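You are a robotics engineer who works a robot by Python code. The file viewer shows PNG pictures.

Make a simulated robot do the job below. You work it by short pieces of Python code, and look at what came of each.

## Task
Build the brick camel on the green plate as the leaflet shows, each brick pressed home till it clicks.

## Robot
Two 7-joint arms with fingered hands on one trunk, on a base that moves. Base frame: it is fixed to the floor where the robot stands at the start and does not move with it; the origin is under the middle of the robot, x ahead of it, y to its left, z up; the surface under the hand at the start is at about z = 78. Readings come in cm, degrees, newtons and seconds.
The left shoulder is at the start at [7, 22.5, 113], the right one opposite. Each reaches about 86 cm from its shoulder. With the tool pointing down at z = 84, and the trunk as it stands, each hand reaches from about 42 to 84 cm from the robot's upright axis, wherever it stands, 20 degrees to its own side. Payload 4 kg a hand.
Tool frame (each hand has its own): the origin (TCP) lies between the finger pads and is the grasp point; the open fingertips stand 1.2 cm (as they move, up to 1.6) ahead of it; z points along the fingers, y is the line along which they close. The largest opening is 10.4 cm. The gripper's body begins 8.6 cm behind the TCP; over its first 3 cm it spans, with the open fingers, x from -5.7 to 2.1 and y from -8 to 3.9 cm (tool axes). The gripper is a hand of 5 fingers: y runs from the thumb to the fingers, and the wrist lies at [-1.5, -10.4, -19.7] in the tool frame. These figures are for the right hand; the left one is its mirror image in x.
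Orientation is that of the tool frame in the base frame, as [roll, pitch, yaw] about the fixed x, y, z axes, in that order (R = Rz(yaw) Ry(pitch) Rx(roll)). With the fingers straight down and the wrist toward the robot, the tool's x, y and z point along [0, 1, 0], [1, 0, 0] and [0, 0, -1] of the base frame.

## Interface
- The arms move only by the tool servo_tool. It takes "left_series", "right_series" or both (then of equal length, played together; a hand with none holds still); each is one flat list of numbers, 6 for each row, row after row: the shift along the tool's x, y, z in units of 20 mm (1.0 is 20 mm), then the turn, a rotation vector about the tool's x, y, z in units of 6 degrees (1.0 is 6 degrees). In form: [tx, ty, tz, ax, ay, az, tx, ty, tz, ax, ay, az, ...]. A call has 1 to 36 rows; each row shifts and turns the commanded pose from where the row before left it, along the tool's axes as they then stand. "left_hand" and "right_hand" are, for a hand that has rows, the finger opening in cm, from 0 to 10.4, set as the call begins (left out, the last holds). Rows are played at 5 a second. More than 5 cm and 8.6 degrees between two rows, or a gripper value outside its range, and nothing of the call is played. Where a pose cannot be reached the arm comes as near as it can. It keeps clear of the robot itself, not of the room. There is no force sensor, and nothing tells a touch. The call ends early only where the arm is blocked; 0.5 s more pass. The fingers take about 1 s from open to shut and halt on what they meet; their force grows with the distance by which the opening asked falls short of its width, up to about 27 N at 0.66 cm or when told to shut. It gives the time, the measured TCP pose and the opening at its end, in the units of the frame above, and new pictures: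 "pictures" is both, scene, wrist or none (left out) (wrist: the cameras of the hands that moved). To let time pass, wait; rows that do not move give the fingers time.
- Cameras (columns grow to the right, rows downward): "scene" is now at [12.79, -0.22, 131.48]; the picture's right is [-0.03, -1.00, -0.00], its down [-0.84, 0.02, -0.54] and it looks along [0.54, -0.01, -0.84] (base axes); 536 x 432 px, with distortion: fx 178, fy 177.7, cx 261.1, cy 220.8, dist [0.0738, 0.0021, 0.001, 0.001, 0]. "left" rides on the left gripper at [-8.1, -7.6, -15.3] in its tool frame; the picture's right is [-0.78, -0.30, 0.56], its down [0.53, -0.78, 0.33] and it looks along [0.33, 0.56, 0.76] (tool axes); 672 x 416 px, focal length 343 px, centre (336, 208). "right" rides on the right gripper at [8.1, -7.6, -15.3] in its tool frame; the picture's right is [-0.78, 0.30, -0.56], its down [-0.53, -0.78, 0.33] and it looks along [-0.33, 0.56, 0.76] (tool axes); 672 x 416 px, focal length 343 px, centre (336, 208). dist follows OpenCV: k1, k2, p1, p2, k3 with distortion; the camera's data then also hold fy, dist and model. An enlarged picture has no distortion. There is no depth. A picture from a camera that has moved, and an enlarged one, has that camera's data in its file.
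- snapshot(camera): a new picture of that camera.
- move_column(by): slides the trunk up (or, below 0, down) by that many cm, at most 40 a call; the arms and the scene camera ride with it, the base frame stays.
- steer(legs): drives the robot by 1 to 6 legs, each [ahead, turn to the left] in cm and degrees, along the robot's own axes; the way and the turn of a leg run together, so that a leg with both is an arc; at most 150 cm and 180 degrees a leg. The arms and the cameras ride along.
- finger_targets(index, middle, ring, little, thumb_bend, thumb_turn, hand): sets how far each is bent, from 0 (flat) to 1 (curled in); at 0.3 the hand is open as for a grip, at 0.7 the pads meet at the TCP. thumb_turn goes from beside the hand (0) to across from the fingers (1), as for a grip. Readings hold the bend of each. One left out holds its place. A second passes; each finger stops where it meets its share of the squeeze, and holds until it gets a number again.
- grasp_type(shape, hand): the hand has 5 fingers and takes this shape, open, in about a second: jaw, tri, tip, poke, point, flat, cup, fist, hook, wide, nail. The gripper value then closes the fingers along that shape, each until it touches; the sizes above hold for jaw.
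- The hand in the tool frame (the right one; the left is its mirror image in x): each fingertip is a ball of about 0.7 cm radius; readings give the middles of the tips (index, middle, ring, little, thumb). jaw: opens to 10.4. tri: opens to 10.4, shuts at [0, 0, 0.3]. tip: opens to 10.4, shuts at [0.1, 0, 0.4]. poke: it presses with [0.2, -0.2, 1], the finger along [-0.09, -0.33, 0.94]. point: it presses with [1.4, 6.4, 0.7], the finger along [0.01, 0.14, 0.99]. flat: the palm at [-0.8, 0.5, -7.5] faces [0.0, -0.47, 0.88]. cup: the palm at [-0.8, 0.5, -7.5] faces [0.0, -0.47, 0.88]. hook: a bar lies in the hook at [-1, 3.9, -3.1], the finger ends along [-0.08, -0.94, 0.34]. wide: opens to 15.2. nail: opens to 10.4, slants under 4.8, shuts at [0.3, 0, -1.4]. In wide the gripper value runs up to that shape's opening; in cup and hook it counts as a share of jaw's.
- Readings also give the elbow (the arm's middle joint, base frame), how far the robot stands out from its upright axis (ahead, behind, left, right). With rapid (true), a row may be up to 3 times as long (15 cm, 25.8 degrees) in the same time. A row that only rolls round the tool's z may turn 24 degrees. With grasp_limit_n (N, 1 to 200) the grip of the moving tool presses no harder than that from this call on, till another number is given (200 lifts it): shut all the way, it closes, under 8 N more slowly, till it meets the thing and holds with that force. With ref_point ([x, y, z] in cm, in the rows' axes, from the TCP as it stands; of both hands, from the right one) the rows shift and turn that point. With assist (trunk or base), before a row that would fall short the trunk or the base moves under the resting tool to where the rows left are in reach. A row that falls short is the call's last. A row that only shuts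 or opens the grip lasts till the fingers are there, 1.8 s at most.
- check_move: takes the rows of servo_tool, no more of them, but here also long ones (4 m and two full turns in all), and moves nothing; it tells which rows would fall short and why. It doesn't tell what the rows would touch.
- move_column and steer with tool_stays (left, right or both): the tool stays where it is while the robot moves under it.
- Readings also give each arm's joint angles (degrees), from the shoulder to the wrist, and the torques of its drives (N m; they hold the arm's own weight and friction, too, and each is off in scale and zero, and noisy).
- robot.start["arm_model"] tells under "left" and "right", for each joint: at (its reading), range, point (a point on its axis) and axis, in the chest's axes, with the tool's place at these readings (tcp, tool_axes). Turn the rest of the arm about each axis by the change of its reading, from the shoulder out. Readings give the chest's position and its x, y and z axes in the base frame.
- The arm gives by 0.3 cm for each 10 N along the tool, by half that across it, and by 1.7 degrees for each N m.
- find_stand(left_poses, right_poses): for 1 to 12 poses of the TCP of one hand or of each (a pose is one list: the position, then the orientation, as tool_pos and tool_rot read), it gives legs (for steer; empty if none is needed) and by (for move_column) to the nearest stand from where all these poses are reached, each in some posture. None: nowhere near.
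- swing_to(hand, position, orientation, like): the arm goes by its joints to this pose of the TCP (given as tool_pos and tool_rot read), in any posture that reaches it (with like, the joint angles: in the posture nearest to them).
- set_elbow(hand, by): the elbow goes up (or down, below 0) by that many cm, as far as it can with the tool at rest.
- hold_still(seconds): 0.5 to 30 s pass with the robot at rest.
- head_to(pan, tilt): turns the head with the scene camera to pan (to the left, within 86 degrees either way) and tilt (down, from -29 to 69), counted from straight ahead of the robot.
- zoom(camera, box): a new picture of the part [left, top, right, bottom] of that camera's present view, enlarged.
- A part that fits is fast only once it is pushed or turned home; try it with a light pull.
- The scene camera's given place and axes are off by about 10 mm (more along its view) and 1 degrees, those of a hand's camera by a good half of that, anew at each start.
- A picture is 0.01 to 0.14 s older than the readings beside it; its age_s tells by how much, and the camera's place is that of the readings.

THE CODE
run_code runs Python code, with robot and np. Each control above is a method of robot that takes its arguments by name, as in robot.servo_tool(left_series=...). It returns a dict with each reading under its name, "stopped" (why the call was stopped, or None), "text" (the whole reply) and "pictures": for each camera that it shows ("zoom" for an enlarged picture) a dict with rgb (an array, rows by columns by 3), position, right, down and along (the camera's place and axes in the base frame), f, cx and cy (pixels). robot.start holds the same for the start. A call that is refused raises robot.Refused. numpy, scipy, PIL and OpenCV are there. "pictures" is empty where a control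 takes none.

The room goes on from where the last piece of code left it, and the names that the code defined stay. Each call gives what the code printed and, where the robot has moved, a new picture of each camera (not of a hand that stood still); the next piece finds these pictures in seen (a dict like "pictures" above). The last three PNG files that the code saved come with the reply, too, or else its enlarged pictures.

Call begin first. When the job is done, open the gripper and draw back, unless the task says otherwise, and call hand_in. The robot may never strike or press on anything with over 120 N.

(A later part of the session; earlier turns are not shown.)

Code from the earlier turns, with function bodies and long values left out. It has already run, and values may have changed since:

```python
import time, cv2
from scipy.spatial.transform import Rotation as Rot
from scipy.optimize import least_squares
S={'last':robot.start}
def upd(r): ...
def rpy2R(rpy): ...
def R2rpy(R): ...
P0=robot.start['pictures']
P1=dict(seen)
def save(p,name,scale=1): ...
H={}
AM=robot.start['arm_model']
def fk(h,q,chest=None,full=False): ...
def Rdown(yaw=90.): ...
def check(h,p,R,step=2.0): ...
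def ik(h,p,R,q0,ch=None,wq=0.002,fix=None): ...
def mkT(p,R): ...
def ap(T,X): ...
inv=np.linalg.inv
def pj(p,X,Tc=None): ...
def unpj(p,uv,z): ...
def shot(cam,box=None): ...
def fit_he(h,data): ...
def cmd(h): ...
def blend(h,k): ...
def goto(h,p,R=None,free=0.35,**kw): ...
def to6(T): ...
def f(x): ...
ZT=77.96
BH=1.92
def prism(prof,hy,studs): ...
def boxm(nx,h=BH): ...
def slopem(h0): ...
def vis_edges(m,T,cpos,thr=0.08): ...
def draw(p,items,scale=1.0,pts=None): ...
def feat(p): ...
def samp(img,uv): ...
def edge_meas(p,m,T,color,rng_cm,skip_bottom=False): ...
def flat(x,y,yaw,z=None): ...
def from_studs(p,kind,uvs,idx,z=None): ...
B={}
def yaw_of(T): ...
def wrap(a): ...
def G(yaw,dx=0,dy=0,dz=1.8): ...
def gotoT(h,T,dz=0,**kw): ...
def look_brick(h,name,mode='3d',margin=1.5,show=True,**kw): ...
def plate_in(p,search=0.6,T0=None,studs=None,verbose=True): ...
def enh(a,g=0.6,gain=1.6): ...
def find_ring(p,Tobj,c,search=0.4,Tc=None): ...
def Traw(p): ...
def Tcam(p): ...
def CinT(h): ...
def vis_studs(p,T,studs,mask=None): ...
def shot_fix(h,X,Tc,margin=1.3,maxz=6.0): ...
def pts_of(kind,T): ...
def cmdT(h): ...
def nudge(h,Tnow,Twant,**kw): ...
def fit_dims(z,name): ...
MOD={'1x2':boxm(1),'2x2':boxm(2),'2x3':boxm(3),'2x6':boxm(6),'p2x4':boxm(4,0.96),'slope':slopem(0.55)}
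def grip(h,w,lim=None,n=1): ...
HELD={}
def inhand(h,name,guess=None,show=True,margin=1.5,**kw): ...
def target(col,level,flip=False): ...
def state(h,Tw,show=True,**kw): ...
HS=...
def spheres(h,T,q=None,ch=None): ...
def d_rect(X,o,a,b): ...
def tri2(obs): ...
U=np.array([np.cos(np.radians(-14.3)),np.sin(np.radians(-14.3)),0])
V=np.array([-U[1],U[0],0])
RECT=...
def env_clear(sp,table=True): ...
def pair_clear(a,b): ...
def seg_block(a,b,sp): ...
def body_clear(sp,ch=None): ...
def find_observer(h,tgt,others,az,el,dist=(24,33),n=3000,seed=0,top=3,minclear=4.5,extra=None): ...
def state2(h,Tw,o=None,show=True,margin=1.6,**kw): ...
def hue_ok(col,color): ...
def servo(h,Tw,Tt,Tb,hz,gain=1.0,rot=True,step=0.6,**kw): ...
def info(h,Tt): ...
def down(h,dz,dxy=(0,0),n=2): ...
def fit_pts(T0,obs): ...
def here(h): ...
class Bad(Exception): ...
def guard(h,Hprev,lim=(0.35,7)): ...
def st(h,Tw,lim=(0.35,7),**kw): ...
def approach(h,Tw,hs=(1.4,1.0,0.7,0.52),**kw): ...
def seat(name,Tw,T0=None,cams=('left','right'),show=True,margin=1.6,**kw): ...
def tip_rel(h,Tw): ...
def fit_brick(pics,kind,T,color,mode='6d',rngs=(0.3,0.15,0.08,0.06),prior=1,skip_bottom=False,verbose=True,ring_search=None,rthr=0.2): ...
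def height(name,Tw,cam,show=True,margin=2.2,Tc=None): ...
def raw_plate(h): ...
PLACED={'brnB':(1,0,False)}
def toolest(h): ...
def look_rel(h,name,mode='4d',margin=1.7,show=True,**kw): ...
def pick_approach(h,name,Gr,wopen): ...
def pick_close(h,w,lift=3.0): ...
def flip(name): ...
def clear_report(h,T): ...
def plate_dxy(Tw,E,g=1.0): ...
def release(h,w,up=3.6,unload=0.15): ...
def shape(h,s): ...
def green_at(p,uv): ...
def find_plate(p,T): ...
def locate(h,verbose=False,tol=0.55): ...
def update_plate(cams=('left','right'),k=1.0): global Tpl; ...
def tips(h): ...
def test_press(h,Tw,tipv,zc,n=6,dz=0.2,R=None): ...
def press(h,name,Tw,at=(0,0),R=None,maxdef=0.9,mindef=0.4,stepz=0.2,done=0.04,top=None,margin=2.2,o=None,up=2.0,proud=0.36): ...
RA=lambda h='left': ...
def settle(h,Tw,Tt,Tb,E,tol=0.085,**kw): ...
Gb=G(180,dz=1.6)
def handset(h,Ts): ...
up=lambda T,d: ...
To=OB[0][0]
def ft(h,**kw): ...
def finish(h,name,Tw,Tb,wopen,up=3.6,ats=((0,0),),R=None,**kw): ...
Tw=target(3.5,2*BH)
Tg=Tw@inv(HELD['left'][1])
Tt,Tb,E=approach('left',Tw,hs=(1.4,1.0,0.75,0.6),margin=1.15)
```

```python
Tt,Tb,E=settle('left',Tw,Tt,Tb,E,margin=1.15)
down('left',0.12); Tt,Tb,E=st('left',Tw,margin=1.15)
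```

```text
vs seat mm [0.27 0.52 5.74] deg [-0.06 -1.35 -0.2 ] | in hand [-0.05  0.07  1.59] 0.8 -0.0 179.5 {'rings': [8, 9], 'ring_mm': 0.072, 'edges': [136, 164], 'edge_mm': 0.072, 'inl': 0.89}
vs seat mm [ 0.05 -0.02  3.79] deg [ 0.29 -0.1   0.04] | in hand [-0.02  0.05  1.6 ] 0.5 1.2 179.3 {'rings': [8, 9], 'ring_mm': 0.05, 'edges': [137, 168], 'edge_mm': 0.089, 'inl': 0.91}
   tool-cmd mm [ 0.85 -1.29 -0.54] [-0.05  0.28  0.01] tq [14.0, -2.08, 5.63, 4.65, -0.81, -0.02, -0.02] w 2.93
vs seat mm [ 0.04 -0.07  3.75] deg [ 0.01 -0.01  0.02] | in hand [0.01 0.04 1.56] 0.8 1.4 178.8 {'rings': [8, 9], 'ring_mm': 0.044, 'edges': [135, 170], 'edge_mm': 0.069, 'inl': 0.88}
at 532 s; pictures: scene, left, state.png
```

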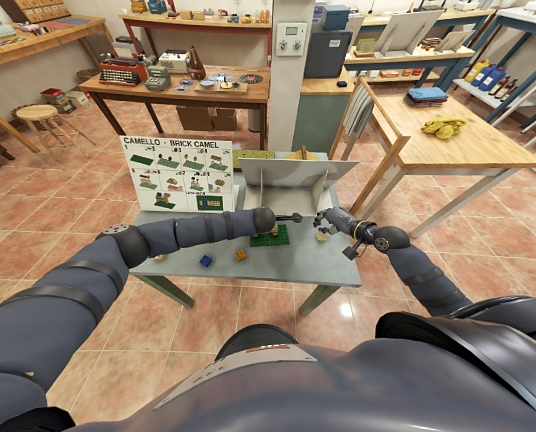

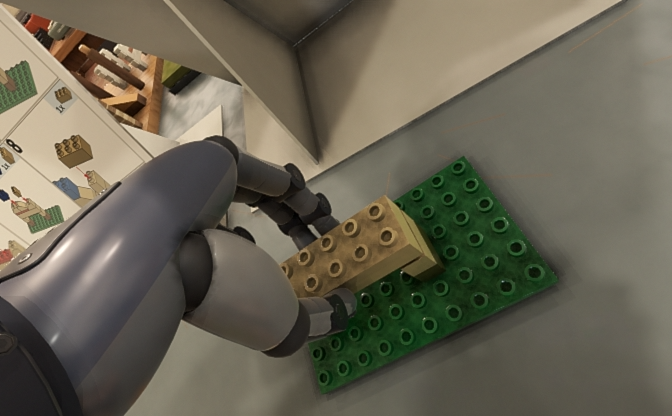

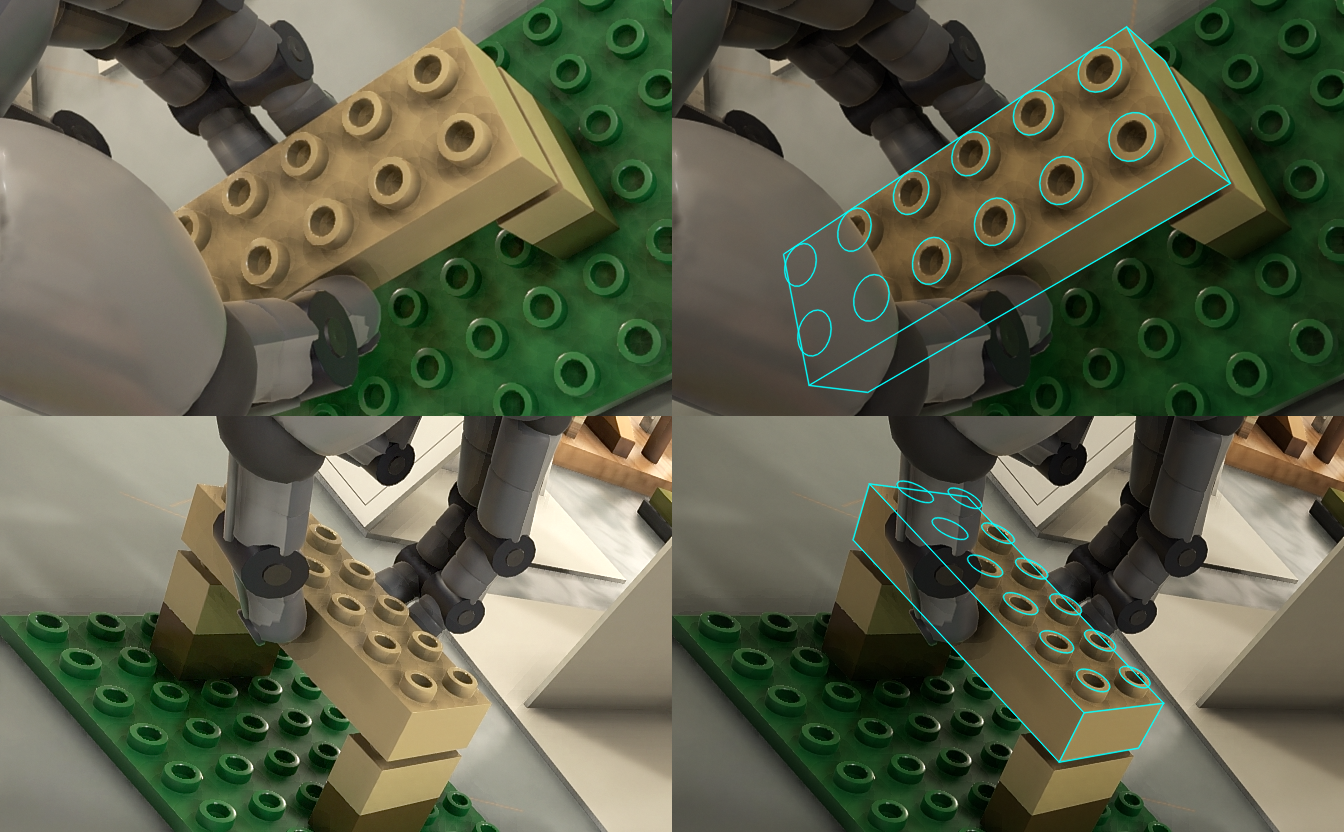

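```python
down('left',0.2); Tt,Tb,E=st('left',Tw,margin=1.15,show=False)
release('left',4.6,up=4.0,unload=0.15)
T,E=seat('body',Tw,Tb,margin=1.15)
if np.hypot(*E[:2])>0.12: raise Bad('shifted')
grip('left',0,8,n=8)
p,R=cmd('left'); goto('left',p+[0,0,0.5],RA())
press('left','body',Tw,at=(0.8,0),R=RA(),margin=1.2,maxdef=0.85)
T,E=seat('body',Tw,Tw,margin=1.15)
```

```text
vs seat mm [ 0.08 -0.05  3.49] deg [ 0.18 -0.01  0.04] | in hand [0.01 0.05 1.48] 0.7 1.4 178.8 {'rings': [8, 9], 'ring_mm': 0.051, 'edges': [135, 168], 'edge_mm': 0.069, 'inl': 0.89}
grip 4.61 [[-0.79, 2.98, 0.38], [0.85, 3.06, 0.34], [-0.06, -3.09, 0.36]]
body vs seat mm [ 0.04 -0.02  3.35] deg [0.37 0.05 0.05] {'rings': [11, 11], 'ring_mm': 0.023, 'edges': [157, 195], 'edge_mm': 0.099, 'inl': 0.91}
grip 0.0 [[-0.93, 0.25, 0.35], [0.9, 0.22, 0.31], [0.05, -0.48, 0.17]]
left at [ 36.81 -11.26  88.82] [-179.8    3.5   -6.8] err [-0.115 -0.115  0.041] 0.22 deg w 0.0 q [71.5, 7.6, -87.9, 68.4, 100.8, -56.2, -44.1]
tip [0.79 0.11 2.72] give 0.5 dtq -1.3   body proud mm 3.36 tilt [ 0.28 -0.03] {'rings': [10], 'ring_mm': 0.034, 'edges': [195], 'edge_mm': 0.113, 'inl': 0.79}
tip [0.86 0.1  2.7 ] give 2.3 dtq -2.1   body proud mm 3.28 tilt [0.26 0.03] {'rings': [10], 'ring_mm': 0.043, 'edges': [194], 'edge_mm': 0.114, 'inl': 0.85}
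tip [0.9  0.09 2.65] give 3.8 dtq -2.8   body proud mm 3.03 tilt [0.58 0.22] {'rings': [10], 'ring_mm': 0.047, 'edges': [197], 'edge_mm': 0.101, 'inl': 0.84}
tip [0.98 0.11 2.48] give 4.1 dtq -3.6   body proud mm 1.75 tilt [0.43 1.96] {'rings': [10], 'ring_mm': 0.041, 'edges': [195], 'edge_mm': 0.137, 'inl': 0.82}
tip [0.99 0.13 2.47] give 6.0 dtq -4.8   body proud mm 1.68 tilt [0.22 1.98] {'rings': [10], 'ring_mm': 0.034, 'edges': [194], 'edge_mm': 0.143, 'inl': 0.82}
tip [0.99 0.09 2.33] give 6.6 dtq -5.2   body proud mm 0.10 tilt [0.03 0.07] {'rings': [10], 'ring_mm': 0.055, 'edges': [193], 'edge_mm': 0.141, 'inl': 0.77}
body vs seat mm [-0.09  0.13  0.04] deg [ 0.15  0.04 -0.1 ] {'rings': [10, 12], 'ring_mm': 0.032, 'edges': [161, 199], 'edge_mm': 0.16, 'inl': 0.84}
at 561 s; pictures: scene, left, state.png
```

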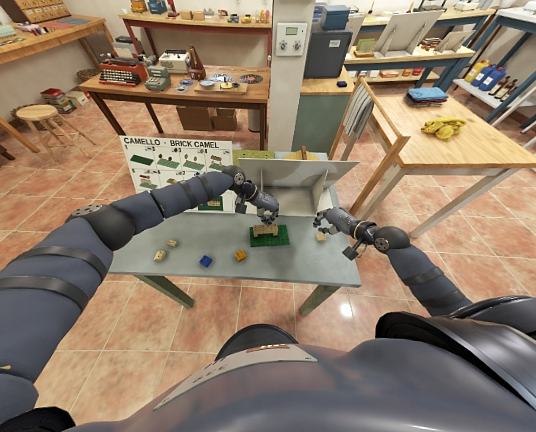

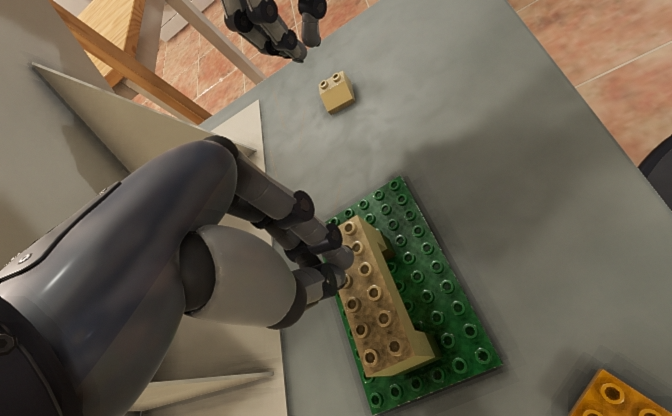

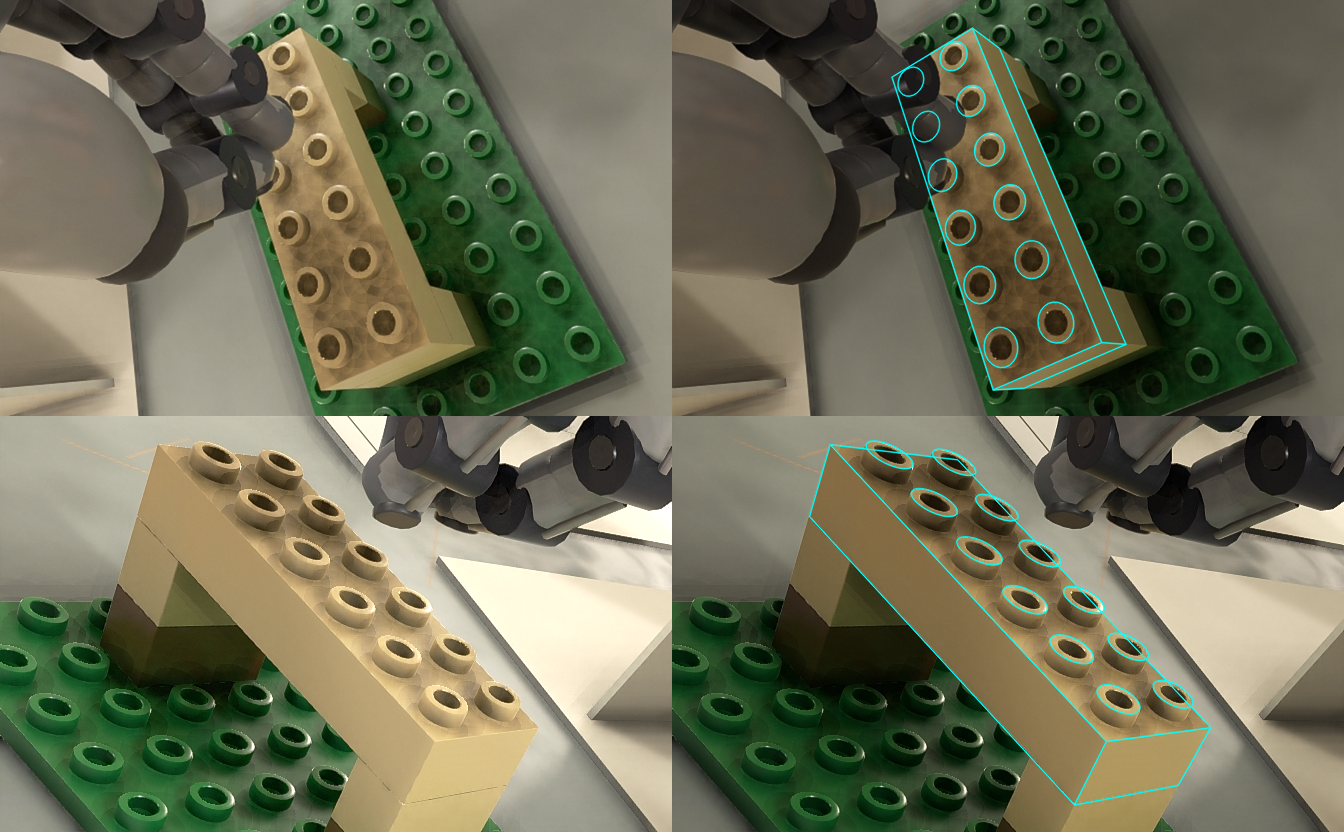

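```python
PLACED['body']=(3.5,2*BH,False); update_plate(k=0.5); Tw=target(3.5,2*BH)
press('left','body',Tw,at=(4.0,0),R=RA(),margin=1.2,proud=0.0,mindef=0.5)
press('left','body',Tw,at=(-4.0,0),R=RA(),margin=1.2,proud=0.0,mindef=0.5)
T,E=seat('body',Tw,Tw,margin=1.15); update_plate(k=0.5)
p,R=cmd('left'); goto('left',p+[-2,5,5],R,w=4.8,extra=3,grasp_limit_n=200); print(tips('left'))
```

```text
plate [ 36.746 -12.771  78.931] -96.42 spread [0.054 0.052 0.011] moved [-0.139  0.148] 0.31
tip [ 3.94 -0.09  2.41] give 1.2 dtq -0.3   body proud mm 0.14 tilt [-0.25 -0.03] {'rings': [9], 'ring_mm': 0.072, 'edges': [190], 'edge_mm': 0.084, 'inl': 0.83}
tip [ 3.97 -0.09  2.36] give 2.7 dtq -2.3   body proud mm 0.11 tilt [-0.17 -0.05] {'rings': [9], 'ring_mm': 0.031, 'edges': [186], 'edge_mm': 0.093, 'inl': 0.79}
tip [ 4.   -0.09  2.35] give 4.6 dtq -3.0   body proud mm 0.11 tilt [-0.24 -0.03] {'rings': [9], 'ring_mm': 0.053, 'edges': [187], 'edge_mm': 0.083, 'inl': 0.78}
tip [ 4.   -0.08  2.33] give 6.4 dtq -4.5   body proud mm 0.09 tilt [-0.22 -0.02] {'rings': [9], 'ring_mm': 0.04, 'edges': [187], 'edge_mm': 0.09, 'inl': 0.8}
tip [-4.03  0.03  2.4 ] give 1.8 dtq -0.7   body proud mm 0.09 tilt [-0.    0.15] {'rings': [10], 'ring_mm': 0.056, 'edges': [199], 'edge_mm': 0.131, 'inl': 0.84}
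tip [-3.95  0.04  2.38] give 3.5 dtq -2.2   body proud mm 0.08 tilt [0.1  0.07] {'rings': [10], 'ring_mm': 0.049, 'edges': [197], 'edge_mm': 0.135, 'inl': 0.81}
tip [-3.92  0.04  2.36] give 5.4 dtq -3.3   body proud mm 0.06 tilt [0.1  0.08] {'rings': [10], 'ring_mm': 0.038, 'edges': [193], 'edge_mm': 0.138, 'inl': 0.88}
body vs seat mm [ 0.08 -0.04  0.12] deg [ 0.09 -0.03 -0.08] {'rings': [10, 12], 'ring_mm': 0.02, 'edges': [155, 203], 'edge_mm': 0.11, 'inl': 0.84}
plate [ 36.734 -12.837  78.95 ] -96.41 spread [0.021 0.026 0.054] moved [-0.081  0.009] 0.16
left at [35.67 -2.1  93.09] [-179.9    3.5   -6.5] err [ 0.24  -0.009 -0.136] 0.15 deg w 4.75 q [74.9, 24.3, -86.5, 86.0, 103.0, -58.9, -41.9]
[[-0.84  3.08  0.37]
 [ 0.86  3.09  0.44]
 [ 0.02 -3.19  0.22]]
at 588 s; pictures: scene, left, state.png
```

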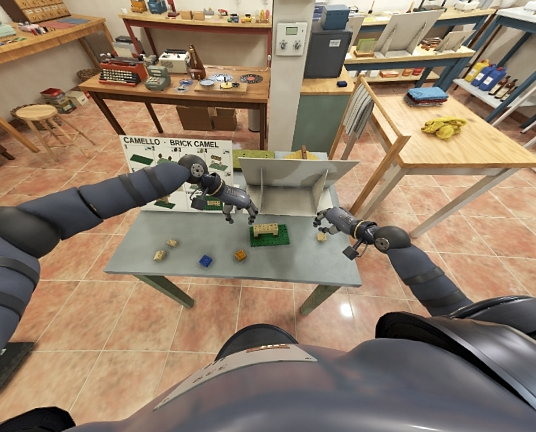

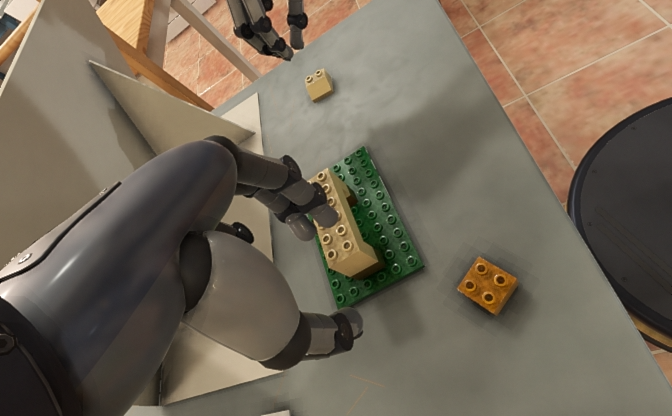

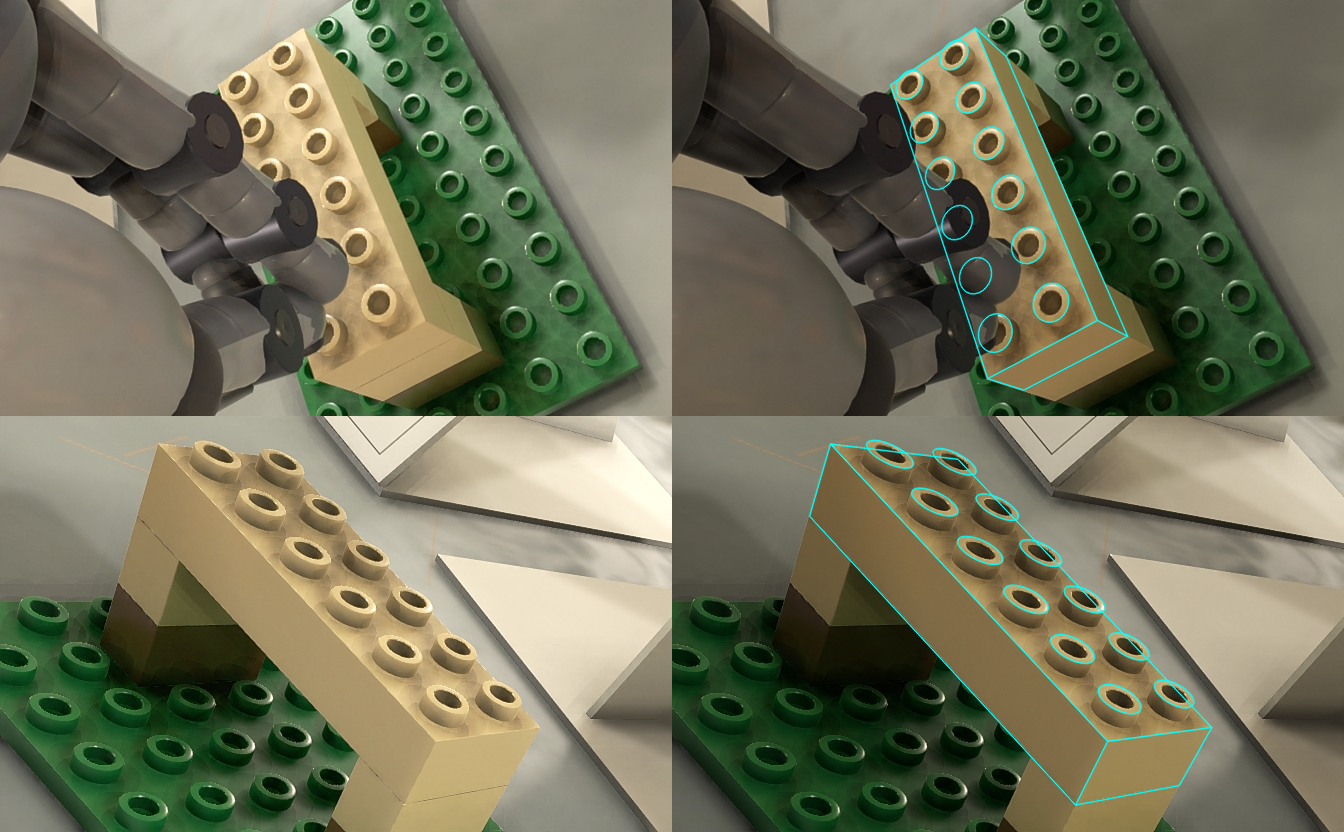

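```python
pr=P1['right']; zo=lambda a:np.array([128.85,140])+np.array(a,float)/2.773
B['red']=['p2x4','red',from_studs(pr,'p2x4',zo([[179,131],[219,180]]),[0,6])]
T=B['red'][2]; print(pj(pr,ap(T,MOD['p2x4']['studs'][1])),zo([195,121]))
B['head']=['2x3','tan',from_studs(pr,'2x3',zo([[354,276],[389,280]]),[0,4])]
B['slpC']=['slope','tan',from_studs(pr,'slope',zo([[470,337],[453,331]]),[0,1])]
for n in ['red','head','slpC']:
    b=B[n]; b[2]=fit_brick([pr],b[0],b[2],b[1],'3d'); print(n,'u,v',(b[2][:3,3]@U).round(1),(b[2][:3,3]@V).round(1))
im=draw(pr,[(B[n][0],B[n][2]) for n in ['red','head','slpC']],4); save(im[560:1180,640:1400],'fit.png',1.3)
print('roof low corners',unpj(pr,zo([[303,147],[404,55],[553,205],[474,308]]),ZT+0.5))
print('ridge'); tri2([(pr,zo([424,206])),(P0['right'],[357,163])]); tri2([(pr,zo([518,98])),(P0['right'],[394,112])])
print('green base',unpj(pr,[[218,174],[265,140],[117,77]],ZT))
print('table far right',unpj(pr,[[352,215]],ZT))
Tc,_=here('right'); p=shot('right'); B['slpB']=['slope','tan',from_studs(p,'slope',[[333,370],[319,385]],[1,0])]
z=shot_fix('right',pts_of('slope',B['slpB'][2]),Tc,1.5); B['slpB'][2]=fit_brick([z],'slope',B['slpB'][2],'tan','3d',ring_search=0.6); save(draw(z,[('slope',B['slpB'][2])]),'b.png')
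```

```text
len 4.71 4.8
[[199.522 183.485]] [199.171 183.635]
len 2.96 3.2
len 1.61 1.6
p2x4 red [ 69.426 -24.229  77.96 ] [   0.       0.    -112.562] {'rings': [0], 'ring_mm': None, 'edges': [138], 'edge_mm': 1.027, 'inl': 0.36}
red u,v 73.3 -6.3
2x3 tan [ 67.524 -39.598  77.96 ] [  0.      0.    -68.924] {'rings': [0], 'ring_mm': None, 'edges': [114], 'edge_mm': 1.219, 'inl': 0.33}
head u,v 75.2 -21.7
slope tan [ 65.756 -48.82   77.96 ] [ 0.     0.    10.313] {'rings': [0], 'ring_mm': None, 'edges': [108], 'edge_mm': 0.602, 'inl': 0.42}
slpC u,v 75.8 -31.1
roof low corners [[ 74.581 -30.404  78.46 ]
 [ 88.272 -34.016  78.46 ]
 [ 83.466 -53.153  78.46 ]
 [ 69.912 -49.637  78.46 ]]
ridge
[ 73.443 -41.008  82.45 ] [array([0.8, 1.2]), array([-1.1, -1.6])]
[ 85.97  -43.347  85.713] [array([-0.1, -0.1]), array([0.1, 0.1])]
green base [[ 76.315 -24.517  77.96 ]
 [ 92.195 -29.547  77.96 ]
 [ 83.335   2.998  77.96 ]]
table far right [[ 87.932 -60.232  77.96 ]]
len 1.75 1.6
slope tan [ 31.34  -33.617  77.96 ] [   0.      0.   -108.02] {'rings': [2], 'ring_mm': 0.179, 'edges': [101], 'edge_mm': 0.081, 'inl': 0.62}
at 588 s; pictures: fit.png, b.png
```

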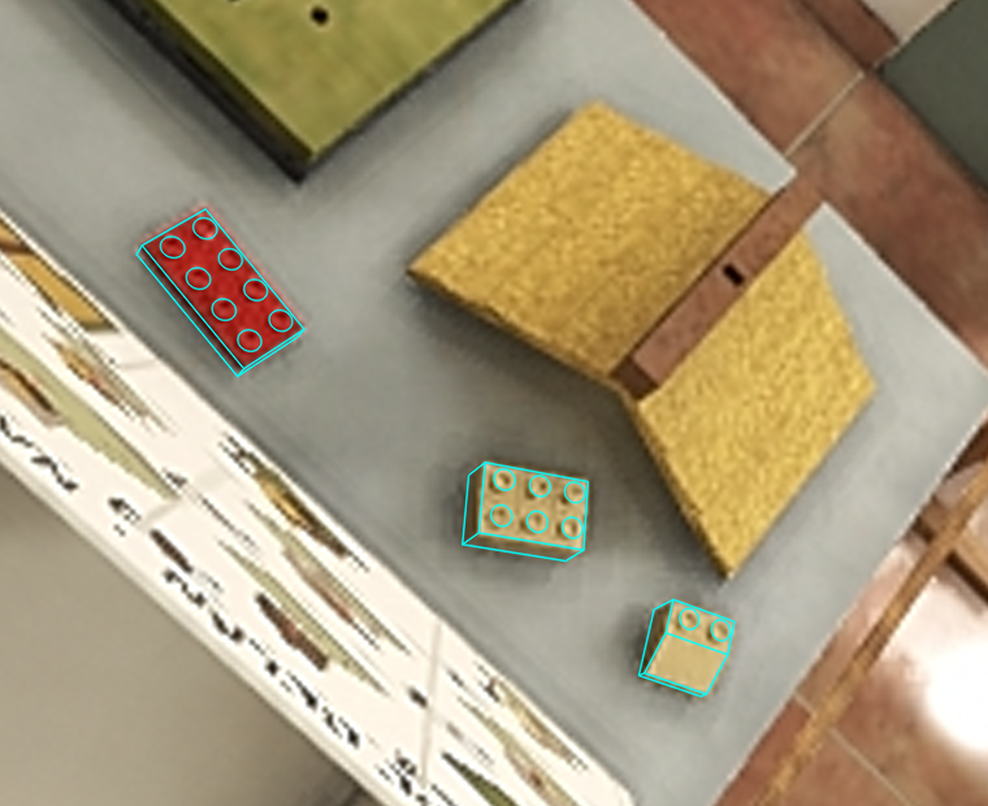

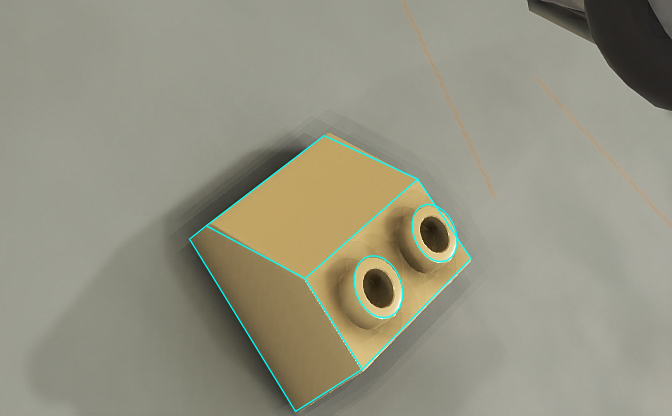

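```python
p,R=cmd('right'); goto('right',p+[-3,-8,10],Rdown(90),quiet=True)
# a view of the own body from the left
best=None
for roll in range(0,360,10):
    cam=np.array([18,42,100.]); tgt=np.array([-10,0,70.]); v=(tgt-cam)/np.linalg.norm(tgt-cam)
    dc=np.array([(470-336)/343.4,0,1]); dc/=np.linalg.norm(dc)
    Rc=Rot.from_rotvec(v*np.radians(roll)).as_matrix()@Rot.align_vectors([v],[dc])[0].as_matrix()
    T=mkT(cam,Rc)@inv(CinT('left')); q,e=ik('left',T[:3,3],T[:3,:3],S['last']['left_joint angles'])
    if e<0.1: print(roll,T[:3,3].round(0),R2rpy(T[:3,:3]).round(0),q.round(0),round(min(env_clear(spheres('left',T,q)).values()),1))
r=upd(robot.head_to(pan=0,tilt=69)); save(r['pictures']['scene'],'s.png',1.6); H['g']=r['pictures']['scene']; H['g']['cam']='scene'
```

```text
10 [ 3. 33. 93.] [-100.  -21.  161.] [  37.  103.  -81.  119.  -56.   72. -103.] 44.5
20 [ 3. 33. 92.] [-98. -13. 156.] [ 52. 102. -96. 116. 122. -73.  66.] 44.4
30 [ 3. 34. 91.] [-97.  -4. 150.] [ 53. 100. -98. 113. 123. -70.  54.] 44.4
40 [ 4. 35. 90.] [-97.   5. 145.] [  54.   98. -101.  110.  126.  -68.   41.] 44.4
50 [ 4. 35. 88.] [-97.  13. 140.] [  55.   95. -103.  106.  129.  -67.   29.] 44.3
60 [ 5. 35. 87.] [-99.  22. 135.] [  56.   93. -105.  102.  132.  -66.   17.] 44.3
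70 [ 6. 35. 86.] [-101.   30.  128.] [  56.   89. -106.   99.  135.  -65.    5.] 44.3
80 [ 7. 35. 86.] [-105.   38.  121.] [  55.   86. -105.   96.  139.  -66.   -6.] 43.4
90 [ 9. 35. 85.] [-111.   45.  112.] [  54.   83. -104.   93.  142.  -66.  -17.] 41.7
100 [10. 34. 84.] [-119.   52.  101.] [  53.   80. -102.   90.  144.  -68.  -27.] 40.1
110 [11. 33. 84.] [-131.   57.   86.] [ 51.  78. -99.  88. 146. -70. -36.] 38.4
120 [12. 33. 84.] [-146.   60.   68.] [ 50.  75. -96.  86. 147. -72. -45.] 36.9
130 [13. 32. 84.] [-164.   60.   47.] [ 49.  73. -94.  85. 147. -74. -53.] 35.4
140 [14. 31. 85.] [-180.   58.   29.] [ 48.  71. -91.  84. 147. -76. -60.] 11.0
150 [15. 30. 85.] [168.  53.  13.] [ 48.  70. -88.  84. 147. -78. -67.] 5.5
160 [16. 29. 86.] [159.  46.   2.] [ 48.  69. -86.  85. 147. -80. -74.] 6.9
170 [16. 28. 87.] [153.  39.  -8.] [ 48.  68. -84.  86. 147. -81. -81.] 8.6
180 [17. 27. 88.] [149.  31. -15.] [ 49.  68. -83.  88. 146. -83. -88.] 10.3
190 [17. 26. 89.] [147.  23. -21.] [ 49.  68. -82.  91. 146. -84. -95.] 12.0
200 [17. 25. 90.] [145.  14. -27.] [  50.   68.  -81.   93.  145.  -85. -102.] 13.8
210 [16. 25. 91.] [145.   6. -32.] [  51.   69.  -80.   97.  145.  -86. -109.] 15.5
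220 [16. 24. 93.] [145.  -3. -37.] [  52.   70.  -80.  100.  144.  -87. -116.] 17.5
230 [15. 24. 94.] [146. -12. -42.] [  53.   72.  -80.  103.  144.  -88. -124.] 20.0
240 [14. 24. 95.] [148. -20. -48.] [  55.   74.  -81.  107.  143.  -88. -132.] 21.4
250 [13. 24. 96.] [150. -28. -54.] [  57.   76.  -82.  111.  142.  -89. -141.] 22.6
260 [12. 24. 97.] [155. -36. -62.] [  59.   79.  -84.  114.  141.  -89. -150.] 25.3
270 [11. 24. 97.] [161. -43. -71.] [  61.   82.  -86.  117.  140.  -89. -159.] 26.3
280 [ 9. 25. 98.] [169. -50. -82.] [  64.   85.  -89.  120.  138.  -90. -170.] 44.2
290 [ 8. 25. 98.] [-180.  -55.  -96.] [ -12.   59.    6.  123.  124. -115. -159.] 44.8
300 [ 7. 26. 98.] [-165.  -57. -113.] [ -19.   61.   12.  125.  123. -115. -172.] 44.8
at 591 s; pictures: scene, right, s.png
```

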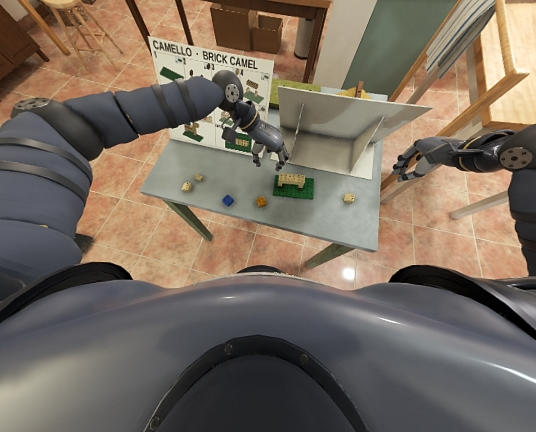

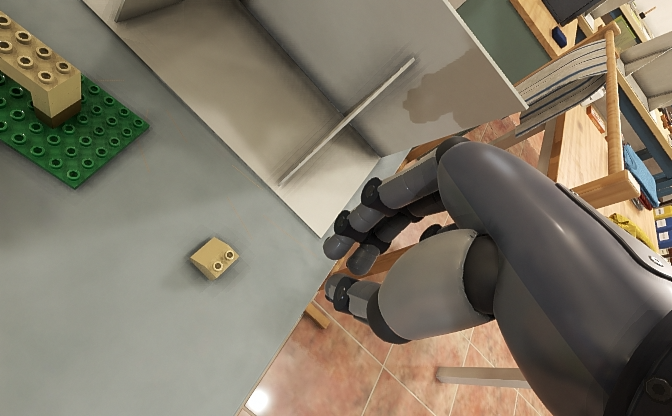

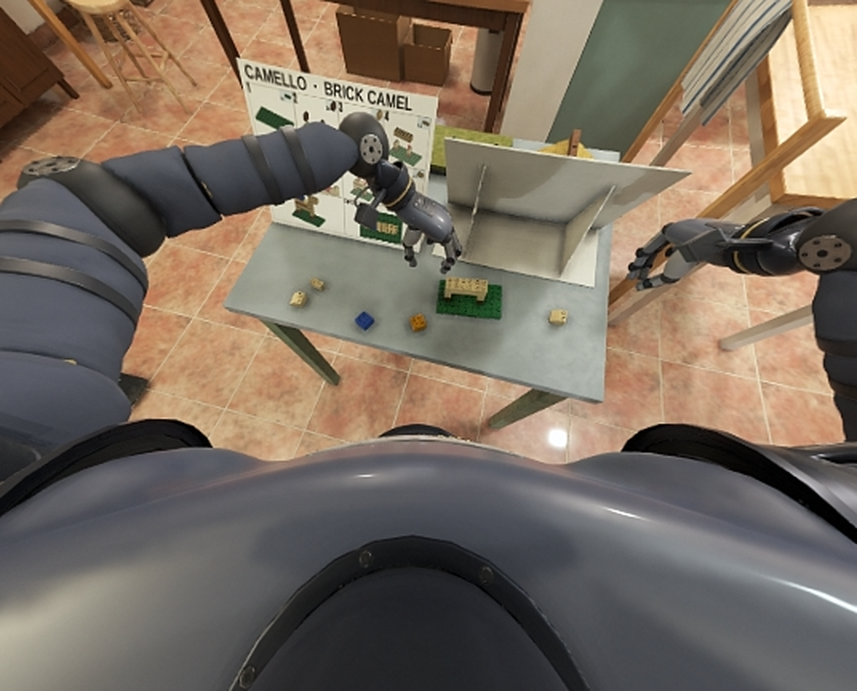

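```python
print(check('left',[17,25,94],rpy2R([145,-3,-37])))
goto('left',[27,15,96],rpy2R([165,0,-20]),quiet=True); r=goto('left',[17,25,94],rpy2R([145,-3,-37]),extra=2)
pS=shot('left')
print('legs',unpj(H['g'],np.array([[336,384],[492,429]])/1.6,0))
```

```text
every row is in reach
left fingertips at the last pose, as now bent (base frame): [[14.4, 23.3, 95.5], [15.8, 22.3, 95.6], [20.9, 26.5, 98.3], [22.2, 26.2, 98.9], [18.4, 26.8, 92.0]]
left at [17.   25.   93.83] [145.1  -3.  -37.2] err [ 0.    0.   -0.17] 0.22 deg w 4.8 q [47.5, 69.9, -71.4, 98.8, 143.2, -90.2, -113.4]
legs [[ 35.368  40.679   0.   ]
 [ 13.282 -35.566   0.   ]]
at 596 s; pictures: scene, left
```

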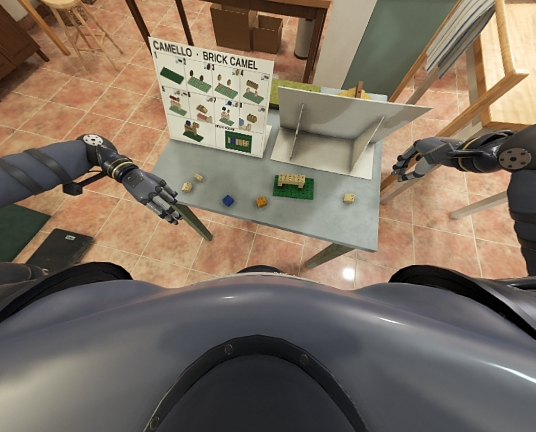

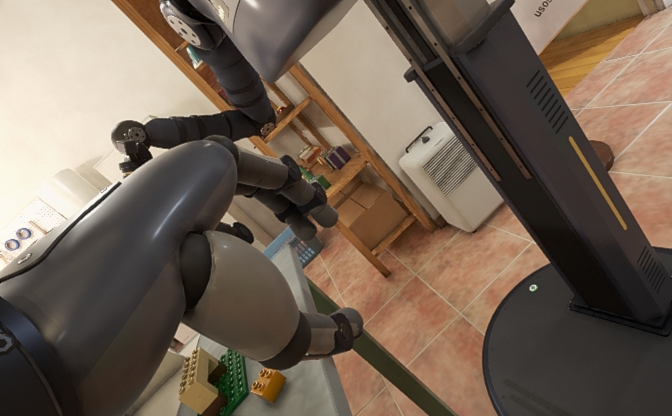

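```python
rim=[[485,340],[500,300],[550,266],[492,400],[650,248]]
for z_ in (10,15,20,25,30):
    X=unpj(pS,rim,z_); print(z_,np.hypot(X[:,0]+13.6,X[:,1]).round(1),unpj(pS,[[572,306],[672,333]],z_)[:,:2].round(1).tolist())
RECT['roofL']=(np.array([74.6,-30.4,78.6]),np.array([13.7,-3.6,0]),np.array([-2.3,-9.6,4.8]))
RECT['roofR']=(np.array([69.9,-49.6,78.6]),np.array([13.7,-3.6,0]),np.array([2.3,9.6,4.8]))
RECT['ridge']=(np.array([72.3,-40.0,82]),np.array([15,-3.9,0]),np.array([0,0,4.]))
RECT['gbase']=(np.array([76.3,-24.5,80.]),np.array([15.9,-5.0,0]),np.array([7,27.5,0.]))
def chest_at(u,v,hd,z): 
    p=U*u+V*v; return (np.array([p[0],p[1],z]),rpy2R([0,0,-14.3+hd]))
def hand_sp(h,T,w):
    s=HS.copy(); a=w/2+0.7
    s=np.vstack([s[3:],[[0.8,a,0.3,1.0],[-0.8,a,0.3,1.0],[0,-a,0.3,1.0],[0.8,a+1.2,-1.6,1.2],[-0.8,a+1.2,-1.6,1.2],[0,-a-1.3,-1.8,1.3],[0.8,a+1.6,-4,1.3],[-0.8,a+1.6,-4,1.3],[0,-a-1.6,-4.5,1.8]]])
    if h=='left': s[:,0]*=-1
    return np.c_[ap(T,s[:,:3]),s[:,3]]
for n,opts,w in [('red',(90,-90),7.9),('head',(0,180,90,-90),4.7),('slpC',(0,180),4.7)]:
    for h in ('right','left'):
        for g in opts:
            ww=w+1.6*(n=='head' and abs(g)==90)
            T=B[n][2]@G(g,dz=1.5); c=env_clear(hand_sp(h,T,ww),False); print(n,h,g,'yaw %.0f'%yaw_of(T),{k:round(v,1) for k,v in c.items() if v<5})
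```

```text
10 [37.5 41.7 41.2 31.8 38.9] [[-28.2, -19.4], [-28.3, 2.2]]
15 [33.5 36.8 36.  29.4 34.5] [[-25.6, -16.0], [-25.7, 4.4]]
20 [29.6 31.9 30.8 27.4 30.3] [[-23.0, -12.6], [-23.1, 6.6]]
25 [25.9 27.  25.6 25.7 26.2] [[-20.4, -9.2], [-20.5, 8.9]]
30 [22.6 22.4 20.4 24.5 22.4] [[-17.8, -5.8], [-17.9, 11.1]]
red right 90 yaw -23 {'s2face': 1.1, 'gbase': 4.7}
red right -90 yaw 157 {'s2face': 0.6, 'gbase': 3.4}
red left 90 yaw -23 {'s2face': 1.5, 'gbase': 4.3}
red left -90 yaw 157 {'s2face': 1.4, 'gbase': 4.0}
head right 0 yaw -69 {'s2face': 1.8, 'roofL': -0.2, 'roofR': 0.4, 'ridge': -0.7}
head right 180 yaw 111 {'s2face': 0.6, 'roofL': -0.5, 'roofR': -0.1, 'ridge': -1.0}
head right 90 yaw 21 {'s2face': 2.6, 'roofL': 2.4, 'roofR': -0.1, 'ridge': 1.3}
head right -90 yaw -159 {'s2face': 2.0, 'roofL': 0.9, 'roofR': 0.4, 'ridge': 0.2}
head left 0 yaw -69 {'s2face': 1.8, 'roofL': -0.2, 'roofR': 0.4, 'ridge': -0.7}
head left 180 yaw 111 {'s2face': 2.2, 'roofL': -0.5, 'roofR': 0.0, 'ridge': 0.0}
head left 90 yaw 21 {'s2face': 0.5, 'roofL': -0.6, 'roofR': -0.7, 'ridge': -1.9}
head left -90 yaw -159 {'s2face': 2.0, 'roofL': 2.5, 'roofR': 0.4, 'ridge': 1.6}
slpC right 0 yaw 10 {'s2face': 4.1, 'roofR': 2.5}
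slpC right 180 yaw -170 {'s2face': 3.4, 'roofL': 4.7, 'roofR': 2.4, 'ridge': 4.4}
slpC left 0 yaw 10 {'s2face': 1.4, 'roofR': 2.5, 'ridge': 4.8}
slpC left 180 yaw -170 {'s2face': 3.1, 'roofR': 3.3}
at 596 s; pictures: none, as the robot has not moved
```

```python
def arm_sp(h,q,ch):
    pts=fk(h,q,ch,True)[2]; sh,el,wr=pts[1],pts[3],pts[5]; t=np.linspace(0,1,13)[:,None]
    return np.vstack([np.c_[el+(wr-el)*t,np.linspace(5.8,4.5,13)],np.c_[sh+(el-sh)*t[3:],np.full(10,6.2)]]),el
GR={'red':B['red'][2]@G(90,dz=1.3),'head':B['head'][2]@G(90,dz=1.6),'slpC':B['slpC'][2]@G(0,dz=1.6)}
def ik_sw(h,T,ch,q0,ez):
    lim=np.array(AM[h]['range'],float); q0=np.clip(q0,lim[:,0]+1,lim[:,1]-1)
    def f(q):
        pp,RR,pts=fk(h,q,ch,True)
        return np.r_[pp-T[:3,3],np.degrees(Rot.from_matrix(RR.T@T[:3,:3]).as_rotvec())*0.5,0.0005*(q-q0),0.01*(pts[3][2]-ez)]
    s=least_squares(f,q0,bounds=(lim[:,0],lim[:,1]),max_nfev=60); return s.x,np.linalg.norm(s.fun[:6])
t0=time.time()
for (u,v,hd) in [(10,3,-45),(10,3,-60),(14,5,-50)]:
    for cz in (122,132):
        ch=chest_at(u,v,hd,cz); line=''
        for n,T in GR.items():
            for ez in (cz-25,cz+5):
                q,e=ik_sw('left',T,ch,np.array([70,50,-100,60,70,-40,0.]),ez); sp,el=arm_sp('left',q,ch); c=env_clear(sp,False)
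                line+='\n   %s e%.1f q%s elbow z %.0f clear %.1f %.1f'%(n,e,q.round(0).astype(int).tolist(),el[2],c['s2face'],c['s1face'])
        print(u,v,hd,cz,line)
print(time.time()-t0)
```

```text
10 3 -45 122 
   red e0.0 q[21, 55, -28, 79, 89, -59, -58] elbow z 104 clear 5.7 -4.6
   red e0.0 q[81, 64, -121, 79, 143, -30, -78] elbow z 118 clear 10.7 1.2
   head e0.0 q[37, 39, -43, 77, 41, -52, 16] elbow z 102 clear -2.3 -1.7
   head e0.0 q[93, 37, -141, 77, 48, -15, 76] elbow z 122 clear 6.9 9.9
   slpC e0.0 q[47, 21, -36, 53, 44, -52, -10] elbow z 102 clear -5.8 4.6
   slpC e0.0 q[84, 24, -133, 53, 115, -15, 2] elbow z 118 clear 7.6 12.0
10 3 -45 132 
   red e0.0 q[33, 53, -57, 62, 110, -43, -75] elbow z 115 clear 7.7 -1.8
   red e0.0 q[64, 54, -117, 62, 164, -29, -101] elbow z 122 clear 11.0 2.5
   head e0.0 q[35, 31, -46, 59, 42, -37, 10] elbow z 109 clear -0.8 3.6
   head e0.0 q[78, 28, -143, 59, 19, -7, 109] elbow z 124 clear 6.9 12.9
   slpC e0.0 q[52, 13, -51, 21, 68, -31, -29] elbow z 113 clear 1.6 13.5
   slpC e0.0 q[66, 12, -136, 21, 164, -18, -44] elbow z 118 clear 4.9 16.5
10 3 -60 122 
   red e0.0 q[-21, 82, -12, 87, 126, -34, -72] elbow z 116 clear 10.0 0.2
   red e0.0 q[82, 87, -126, 87, 149, -27, -86] elbow z 120 clear 11.2 2.1
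   head e0.0 q[15, 58, -26, 89, 44, -47, 25] elbow z 105 clear 1.0 -2.9
   head e0.0 q[93, 64, -138, 89, 35, -20, 80] elbow z 121 clear 6.9 9.4
   slpC e0.0 q[38, 50, -46, 71, 56, -44, 9] elbow z 105 clear -1.3 0.2
   slpC e0.0 q[91, 48, -139, 71, 77, -10, 41] elbow z 121 clear 9.0 14.4
10 3 -60 132 
   red e0.0 q[4, 69, -41, 70, 131, -33, -86] elbow z 119 clear 10.0 1.0
   red e0.0 q[36, 74, -88, 70, 164, -27, -106] elbow z 123 clear 11.8 3.3
   head e0.0 q[24, 55, -50, 73, 41, -29, 33] elbow z 114 clear 5.1 3.2
   head e0.0 q[80, 49, -147, 73, -13, -15, 140] elbow z 127 clear 6.9 15.2
   slpC e0.0 q[33, 37, -39, 52, 56, -35, -7] elbow z 110 clear 1.1 6.9
   slpC e0.0 q[73, 39, -134, 52, 130, -2, -11] elbow z 123 clear 9.0 18.4
14 5 -50 122 
   red e0.0 q[10, 64, -28, 91, 92, -48, -49] elbow z 107 clear 8.8 -4.3
   red e0.0 q[87, 71, -130, 91, 139, -21, -71] elbow z 120 clear 11.8 3.4
   head e0.0 q[33, 45, -44, 87, 37, -53, 29] elbow z 102 clear 1.8 -5.3
   head e0.0 q[97, 40, -147, 87, 29, -21, 101] elbow z 123 clear 6.9 11.6
   slpC e0.0 q[42, 29, -41, 66, 42, -52, 5] elbow z 101 clear -4.2 -0.6
   slpC e0.0 q[90, 29, -140, 66, 78, -12, 47] elbow z 120 clear 9.0 13.3
14 5 -50 132 
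   red e0.0 q[23, 60, -54, 75, 107, -34, -66] elbow z 116 clear 10.3 0.3
   red e0.0 q[64, 61, -117, 75, 164, -19, -100] elbow z 123 clear 11.8 4.3
   head e0.0 q[31, 38, -49, 71, 33, -39, 27] elbow z 109 clear 2.7 -0.3
   head e0.0 q[80, 33, -143, 71, 10, -17, 119] elbow z 125 clear 6.9 13.6
   slpC e0.0 q[42, 22, -47, 45, 48, -35, -4] elbow z 110 clear 1.1 5.8
   slpC e0.0 q[73, 21, -138, 45, 112, -5, 11] elbow z 122 clear 9.0 16.6
17.41858172416687
at 596 s; pictures: none, as the robot has not moved
```

```python
L1,L2=33.05,31.07
def elbows(Sp,Wp,angs):
    d=np.linalg.norm(Wp-Sp)
    if d>L1+L2-2.0: return None
    a=(L1**2-L2**2+d*d)/(2*d); r=np.sqrt(L1**2-a*a); n=(Wp-Sp)/d
    e1=np.array([0,0,1.])-n*n[2]; e1/=np.linalg.norm(e1); e2=np.cross(e1,n)
    return Sp+n*a+r*(np.cos(angs)[:,None]*e1+np.sin(angs)[:,None]*e2)
def fore_clear(Sp,E,Wp):
    t=np.linspace(0,1,13)[:,None]; sp=np.vstack([np.c_[E+(Wp-E)*t,np.linspace(5.8,4.5,13)],np.c_[Sp+(E-Sp)*t[3:],np.full(10,6.2)]])
    return min((d_rect(sp[:,:3],*RECT[k])-sp[:,3]).min() for k in('s2face','s1face'))
res=[]
for h in ('left','right'):
    sg=1 if h=='left' else -1
    for u in (10,15):
        for v in (3,8,13):
            for hd in range(-90,91,15):
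                for cz in (124,132,140):
                    cp,cR=chest_at(u,v,hd,cz); Sp=cp+cR@[7,22.5*sg,0]; row=[]
                    for n,gs in (('red',(90,-90)),('head',(90,-90)),('slpC',(0,180))):
                        o=[]
                        for g in gs:
                            T=B[n][2]@G(g,dz=1.5); Wp=ap(T,[1.5*sg,-10.4,-19.7])[0]
                            Es=elbows(Sp,Wp,np.radians([60,90,110])*sg)
                            o.append(-9 if Es is None else min(fore_clear(Sp,E,Wp) for E in Es))
                        row.append(o)
                    res.append((min(max(o) for o in row),h,u,v,hd,cz,np.round(row,1).tolist()))
res.sort(key=lambda r:-r[0])
for h in ('left','right'):
    for r_ in [r_ for r_ in res if r_[1]==h][:10]: print(r_)
```

```text
(np.float64(4.633004537075101), 'left', 15, 3, -60, 140, [[-1.9, 5.5], [4.6, -9.0], [6.7, -9.0]])
(np.float64(4.5597088722110515), 'left', 15, 13, -90, 140, [[-1.9, 5.1], [4.6, -9.0], [6.4, -9.0]])
(np.float64(4.4517043172488), 'left', 15, 8, -75, 140, [[-2.0, 5.7], [4.5, -9.0], [6.9, -9.0]])
(np.float64(4.131382439634559), 'left', 15, 3, -75, 140, [[-1.6, 4.9], [4.1, -9.0], [6.5, -9.0]])
(np.float64(3.546298476391857), 'left', 15, 8, -90, 140, [[-1.2, 4.3], [3.5, -9.0], [6.0, -9.0]])
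(np.float64(2.6995424453201524), 'left', 10, 3, -75, 140, [[-0.2, 3.2], [2.7, -9.0], [4.8, -9.0]])
(np.float64(2.387164112855907), 'left', 15, 3, -90, 140, [[0.3, 3.3], [2.4, -9.0], [5.2, -9.0]])
(np.float64(2.331289883181255), 'left', 10, 8, -90, 140, [[0.5, 2.9], [2.3, -9.0], [4.4, -9.0]])
(np.float64(1.620880941331551), 'left', 10, 8, -60, 132, [[-3.9, 2.1], [1.6, -9.0], [3.1, -9.0]])
(np.float64(1.5870212308370624), 'left', 10, 3, -90, 140, [[1.9, 2.1], [1.6, -9.0], [3.9, -9.0]])
(np.float64(-0.8152527154841236), 'right', 15, 3, 15, 140, [[-9.0, 1.9], [-0.8, -9.0], [-0.3, -9.0]])
(np.float64(-1.0427502480464028), 'right', 15, 3, 30, 140, [[4.1, 1.5], [-1.0, -9.0], [-0.6, -9.0]])
(np.float64(-1.1553546329988391), 'right', 10, 3, 30, 140, [[-9.0, 1.8], [-1.2, -9.0], [-0.4, -9.0]])
(np.float64(-1.228194288312634), 'right', 15, 8, 15, 140, [[-9.0, 1.7], [-1.2, -9.0], [-0.4, -9.0]])
(np.float64(-1.3823649369066802), 'right', 10, 8, 30, 140, [[-9.0, 1.7], [-1.4, -9.0], [-0.4, -9.0]])
(np.float64(-1.4194643082259217), 'right', 15, 13, 15, 140, [[-9.0, 1.7], [-1.4, -9.0], [-0.3, -9.0]])
(np.float64(-1.5119809592618227), 'right', 15, 3, 45, 140, [[4.1, 1.0], [-1.5, -9.0], [-1.0, -9.0]])
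(np.float64(-1.5151916477408354), 'right', 10, 3, 45, 140, [[3.2, 1.2], [-1.5, -9.0], [-0.7, -9.0]])
(np.float64(-1.5321939326466243), 'right', 15, 8, 30, 140, [[3.4, 1.1], [-1.5, -9.0], [-0.8, -9.0]])
(np.float64(-1.640195519033338), 'right', 10, 8, 45, 140, [[2.6, 1.2], [-1.6, -9.0], [-0.6, -9.0]])
at 596 s; pictures: none, as the robot has not moved
```

```python
z=shot('left',[470,180,672,416]); save(enh(z['rgb'],.6,1.6),'a.png',1.3)
z2=shot('left',[200,0,600,200]); save(enh(z2['rgb'],.7,1.3),'b.png',1.3)
X=unpj(pS,[[292,250],[318,325],[346,410]],ZT); print('edge u',X@U,X@V)
p=shot('right'); X=unpj(p,[[243,414],[320,285]],ZT); print('right edge v',X@U,X@V)
print(unpj(pS,[[583,297],[617,312],[670,305]],26)-[-13.6,0,0])
```

```text
edge u [19.967 19.674 19.683] [-29.405   3.885  19.167]
right edge v [29.889 45.085] [-36.866 -36.266]
[[ -9.295  -7.407  26.   ]
 [ -7.737   0.007  26.   ]
 [-12.114   7.303  26.   ]]
at 596 s; pictures: a.png, b.png
```

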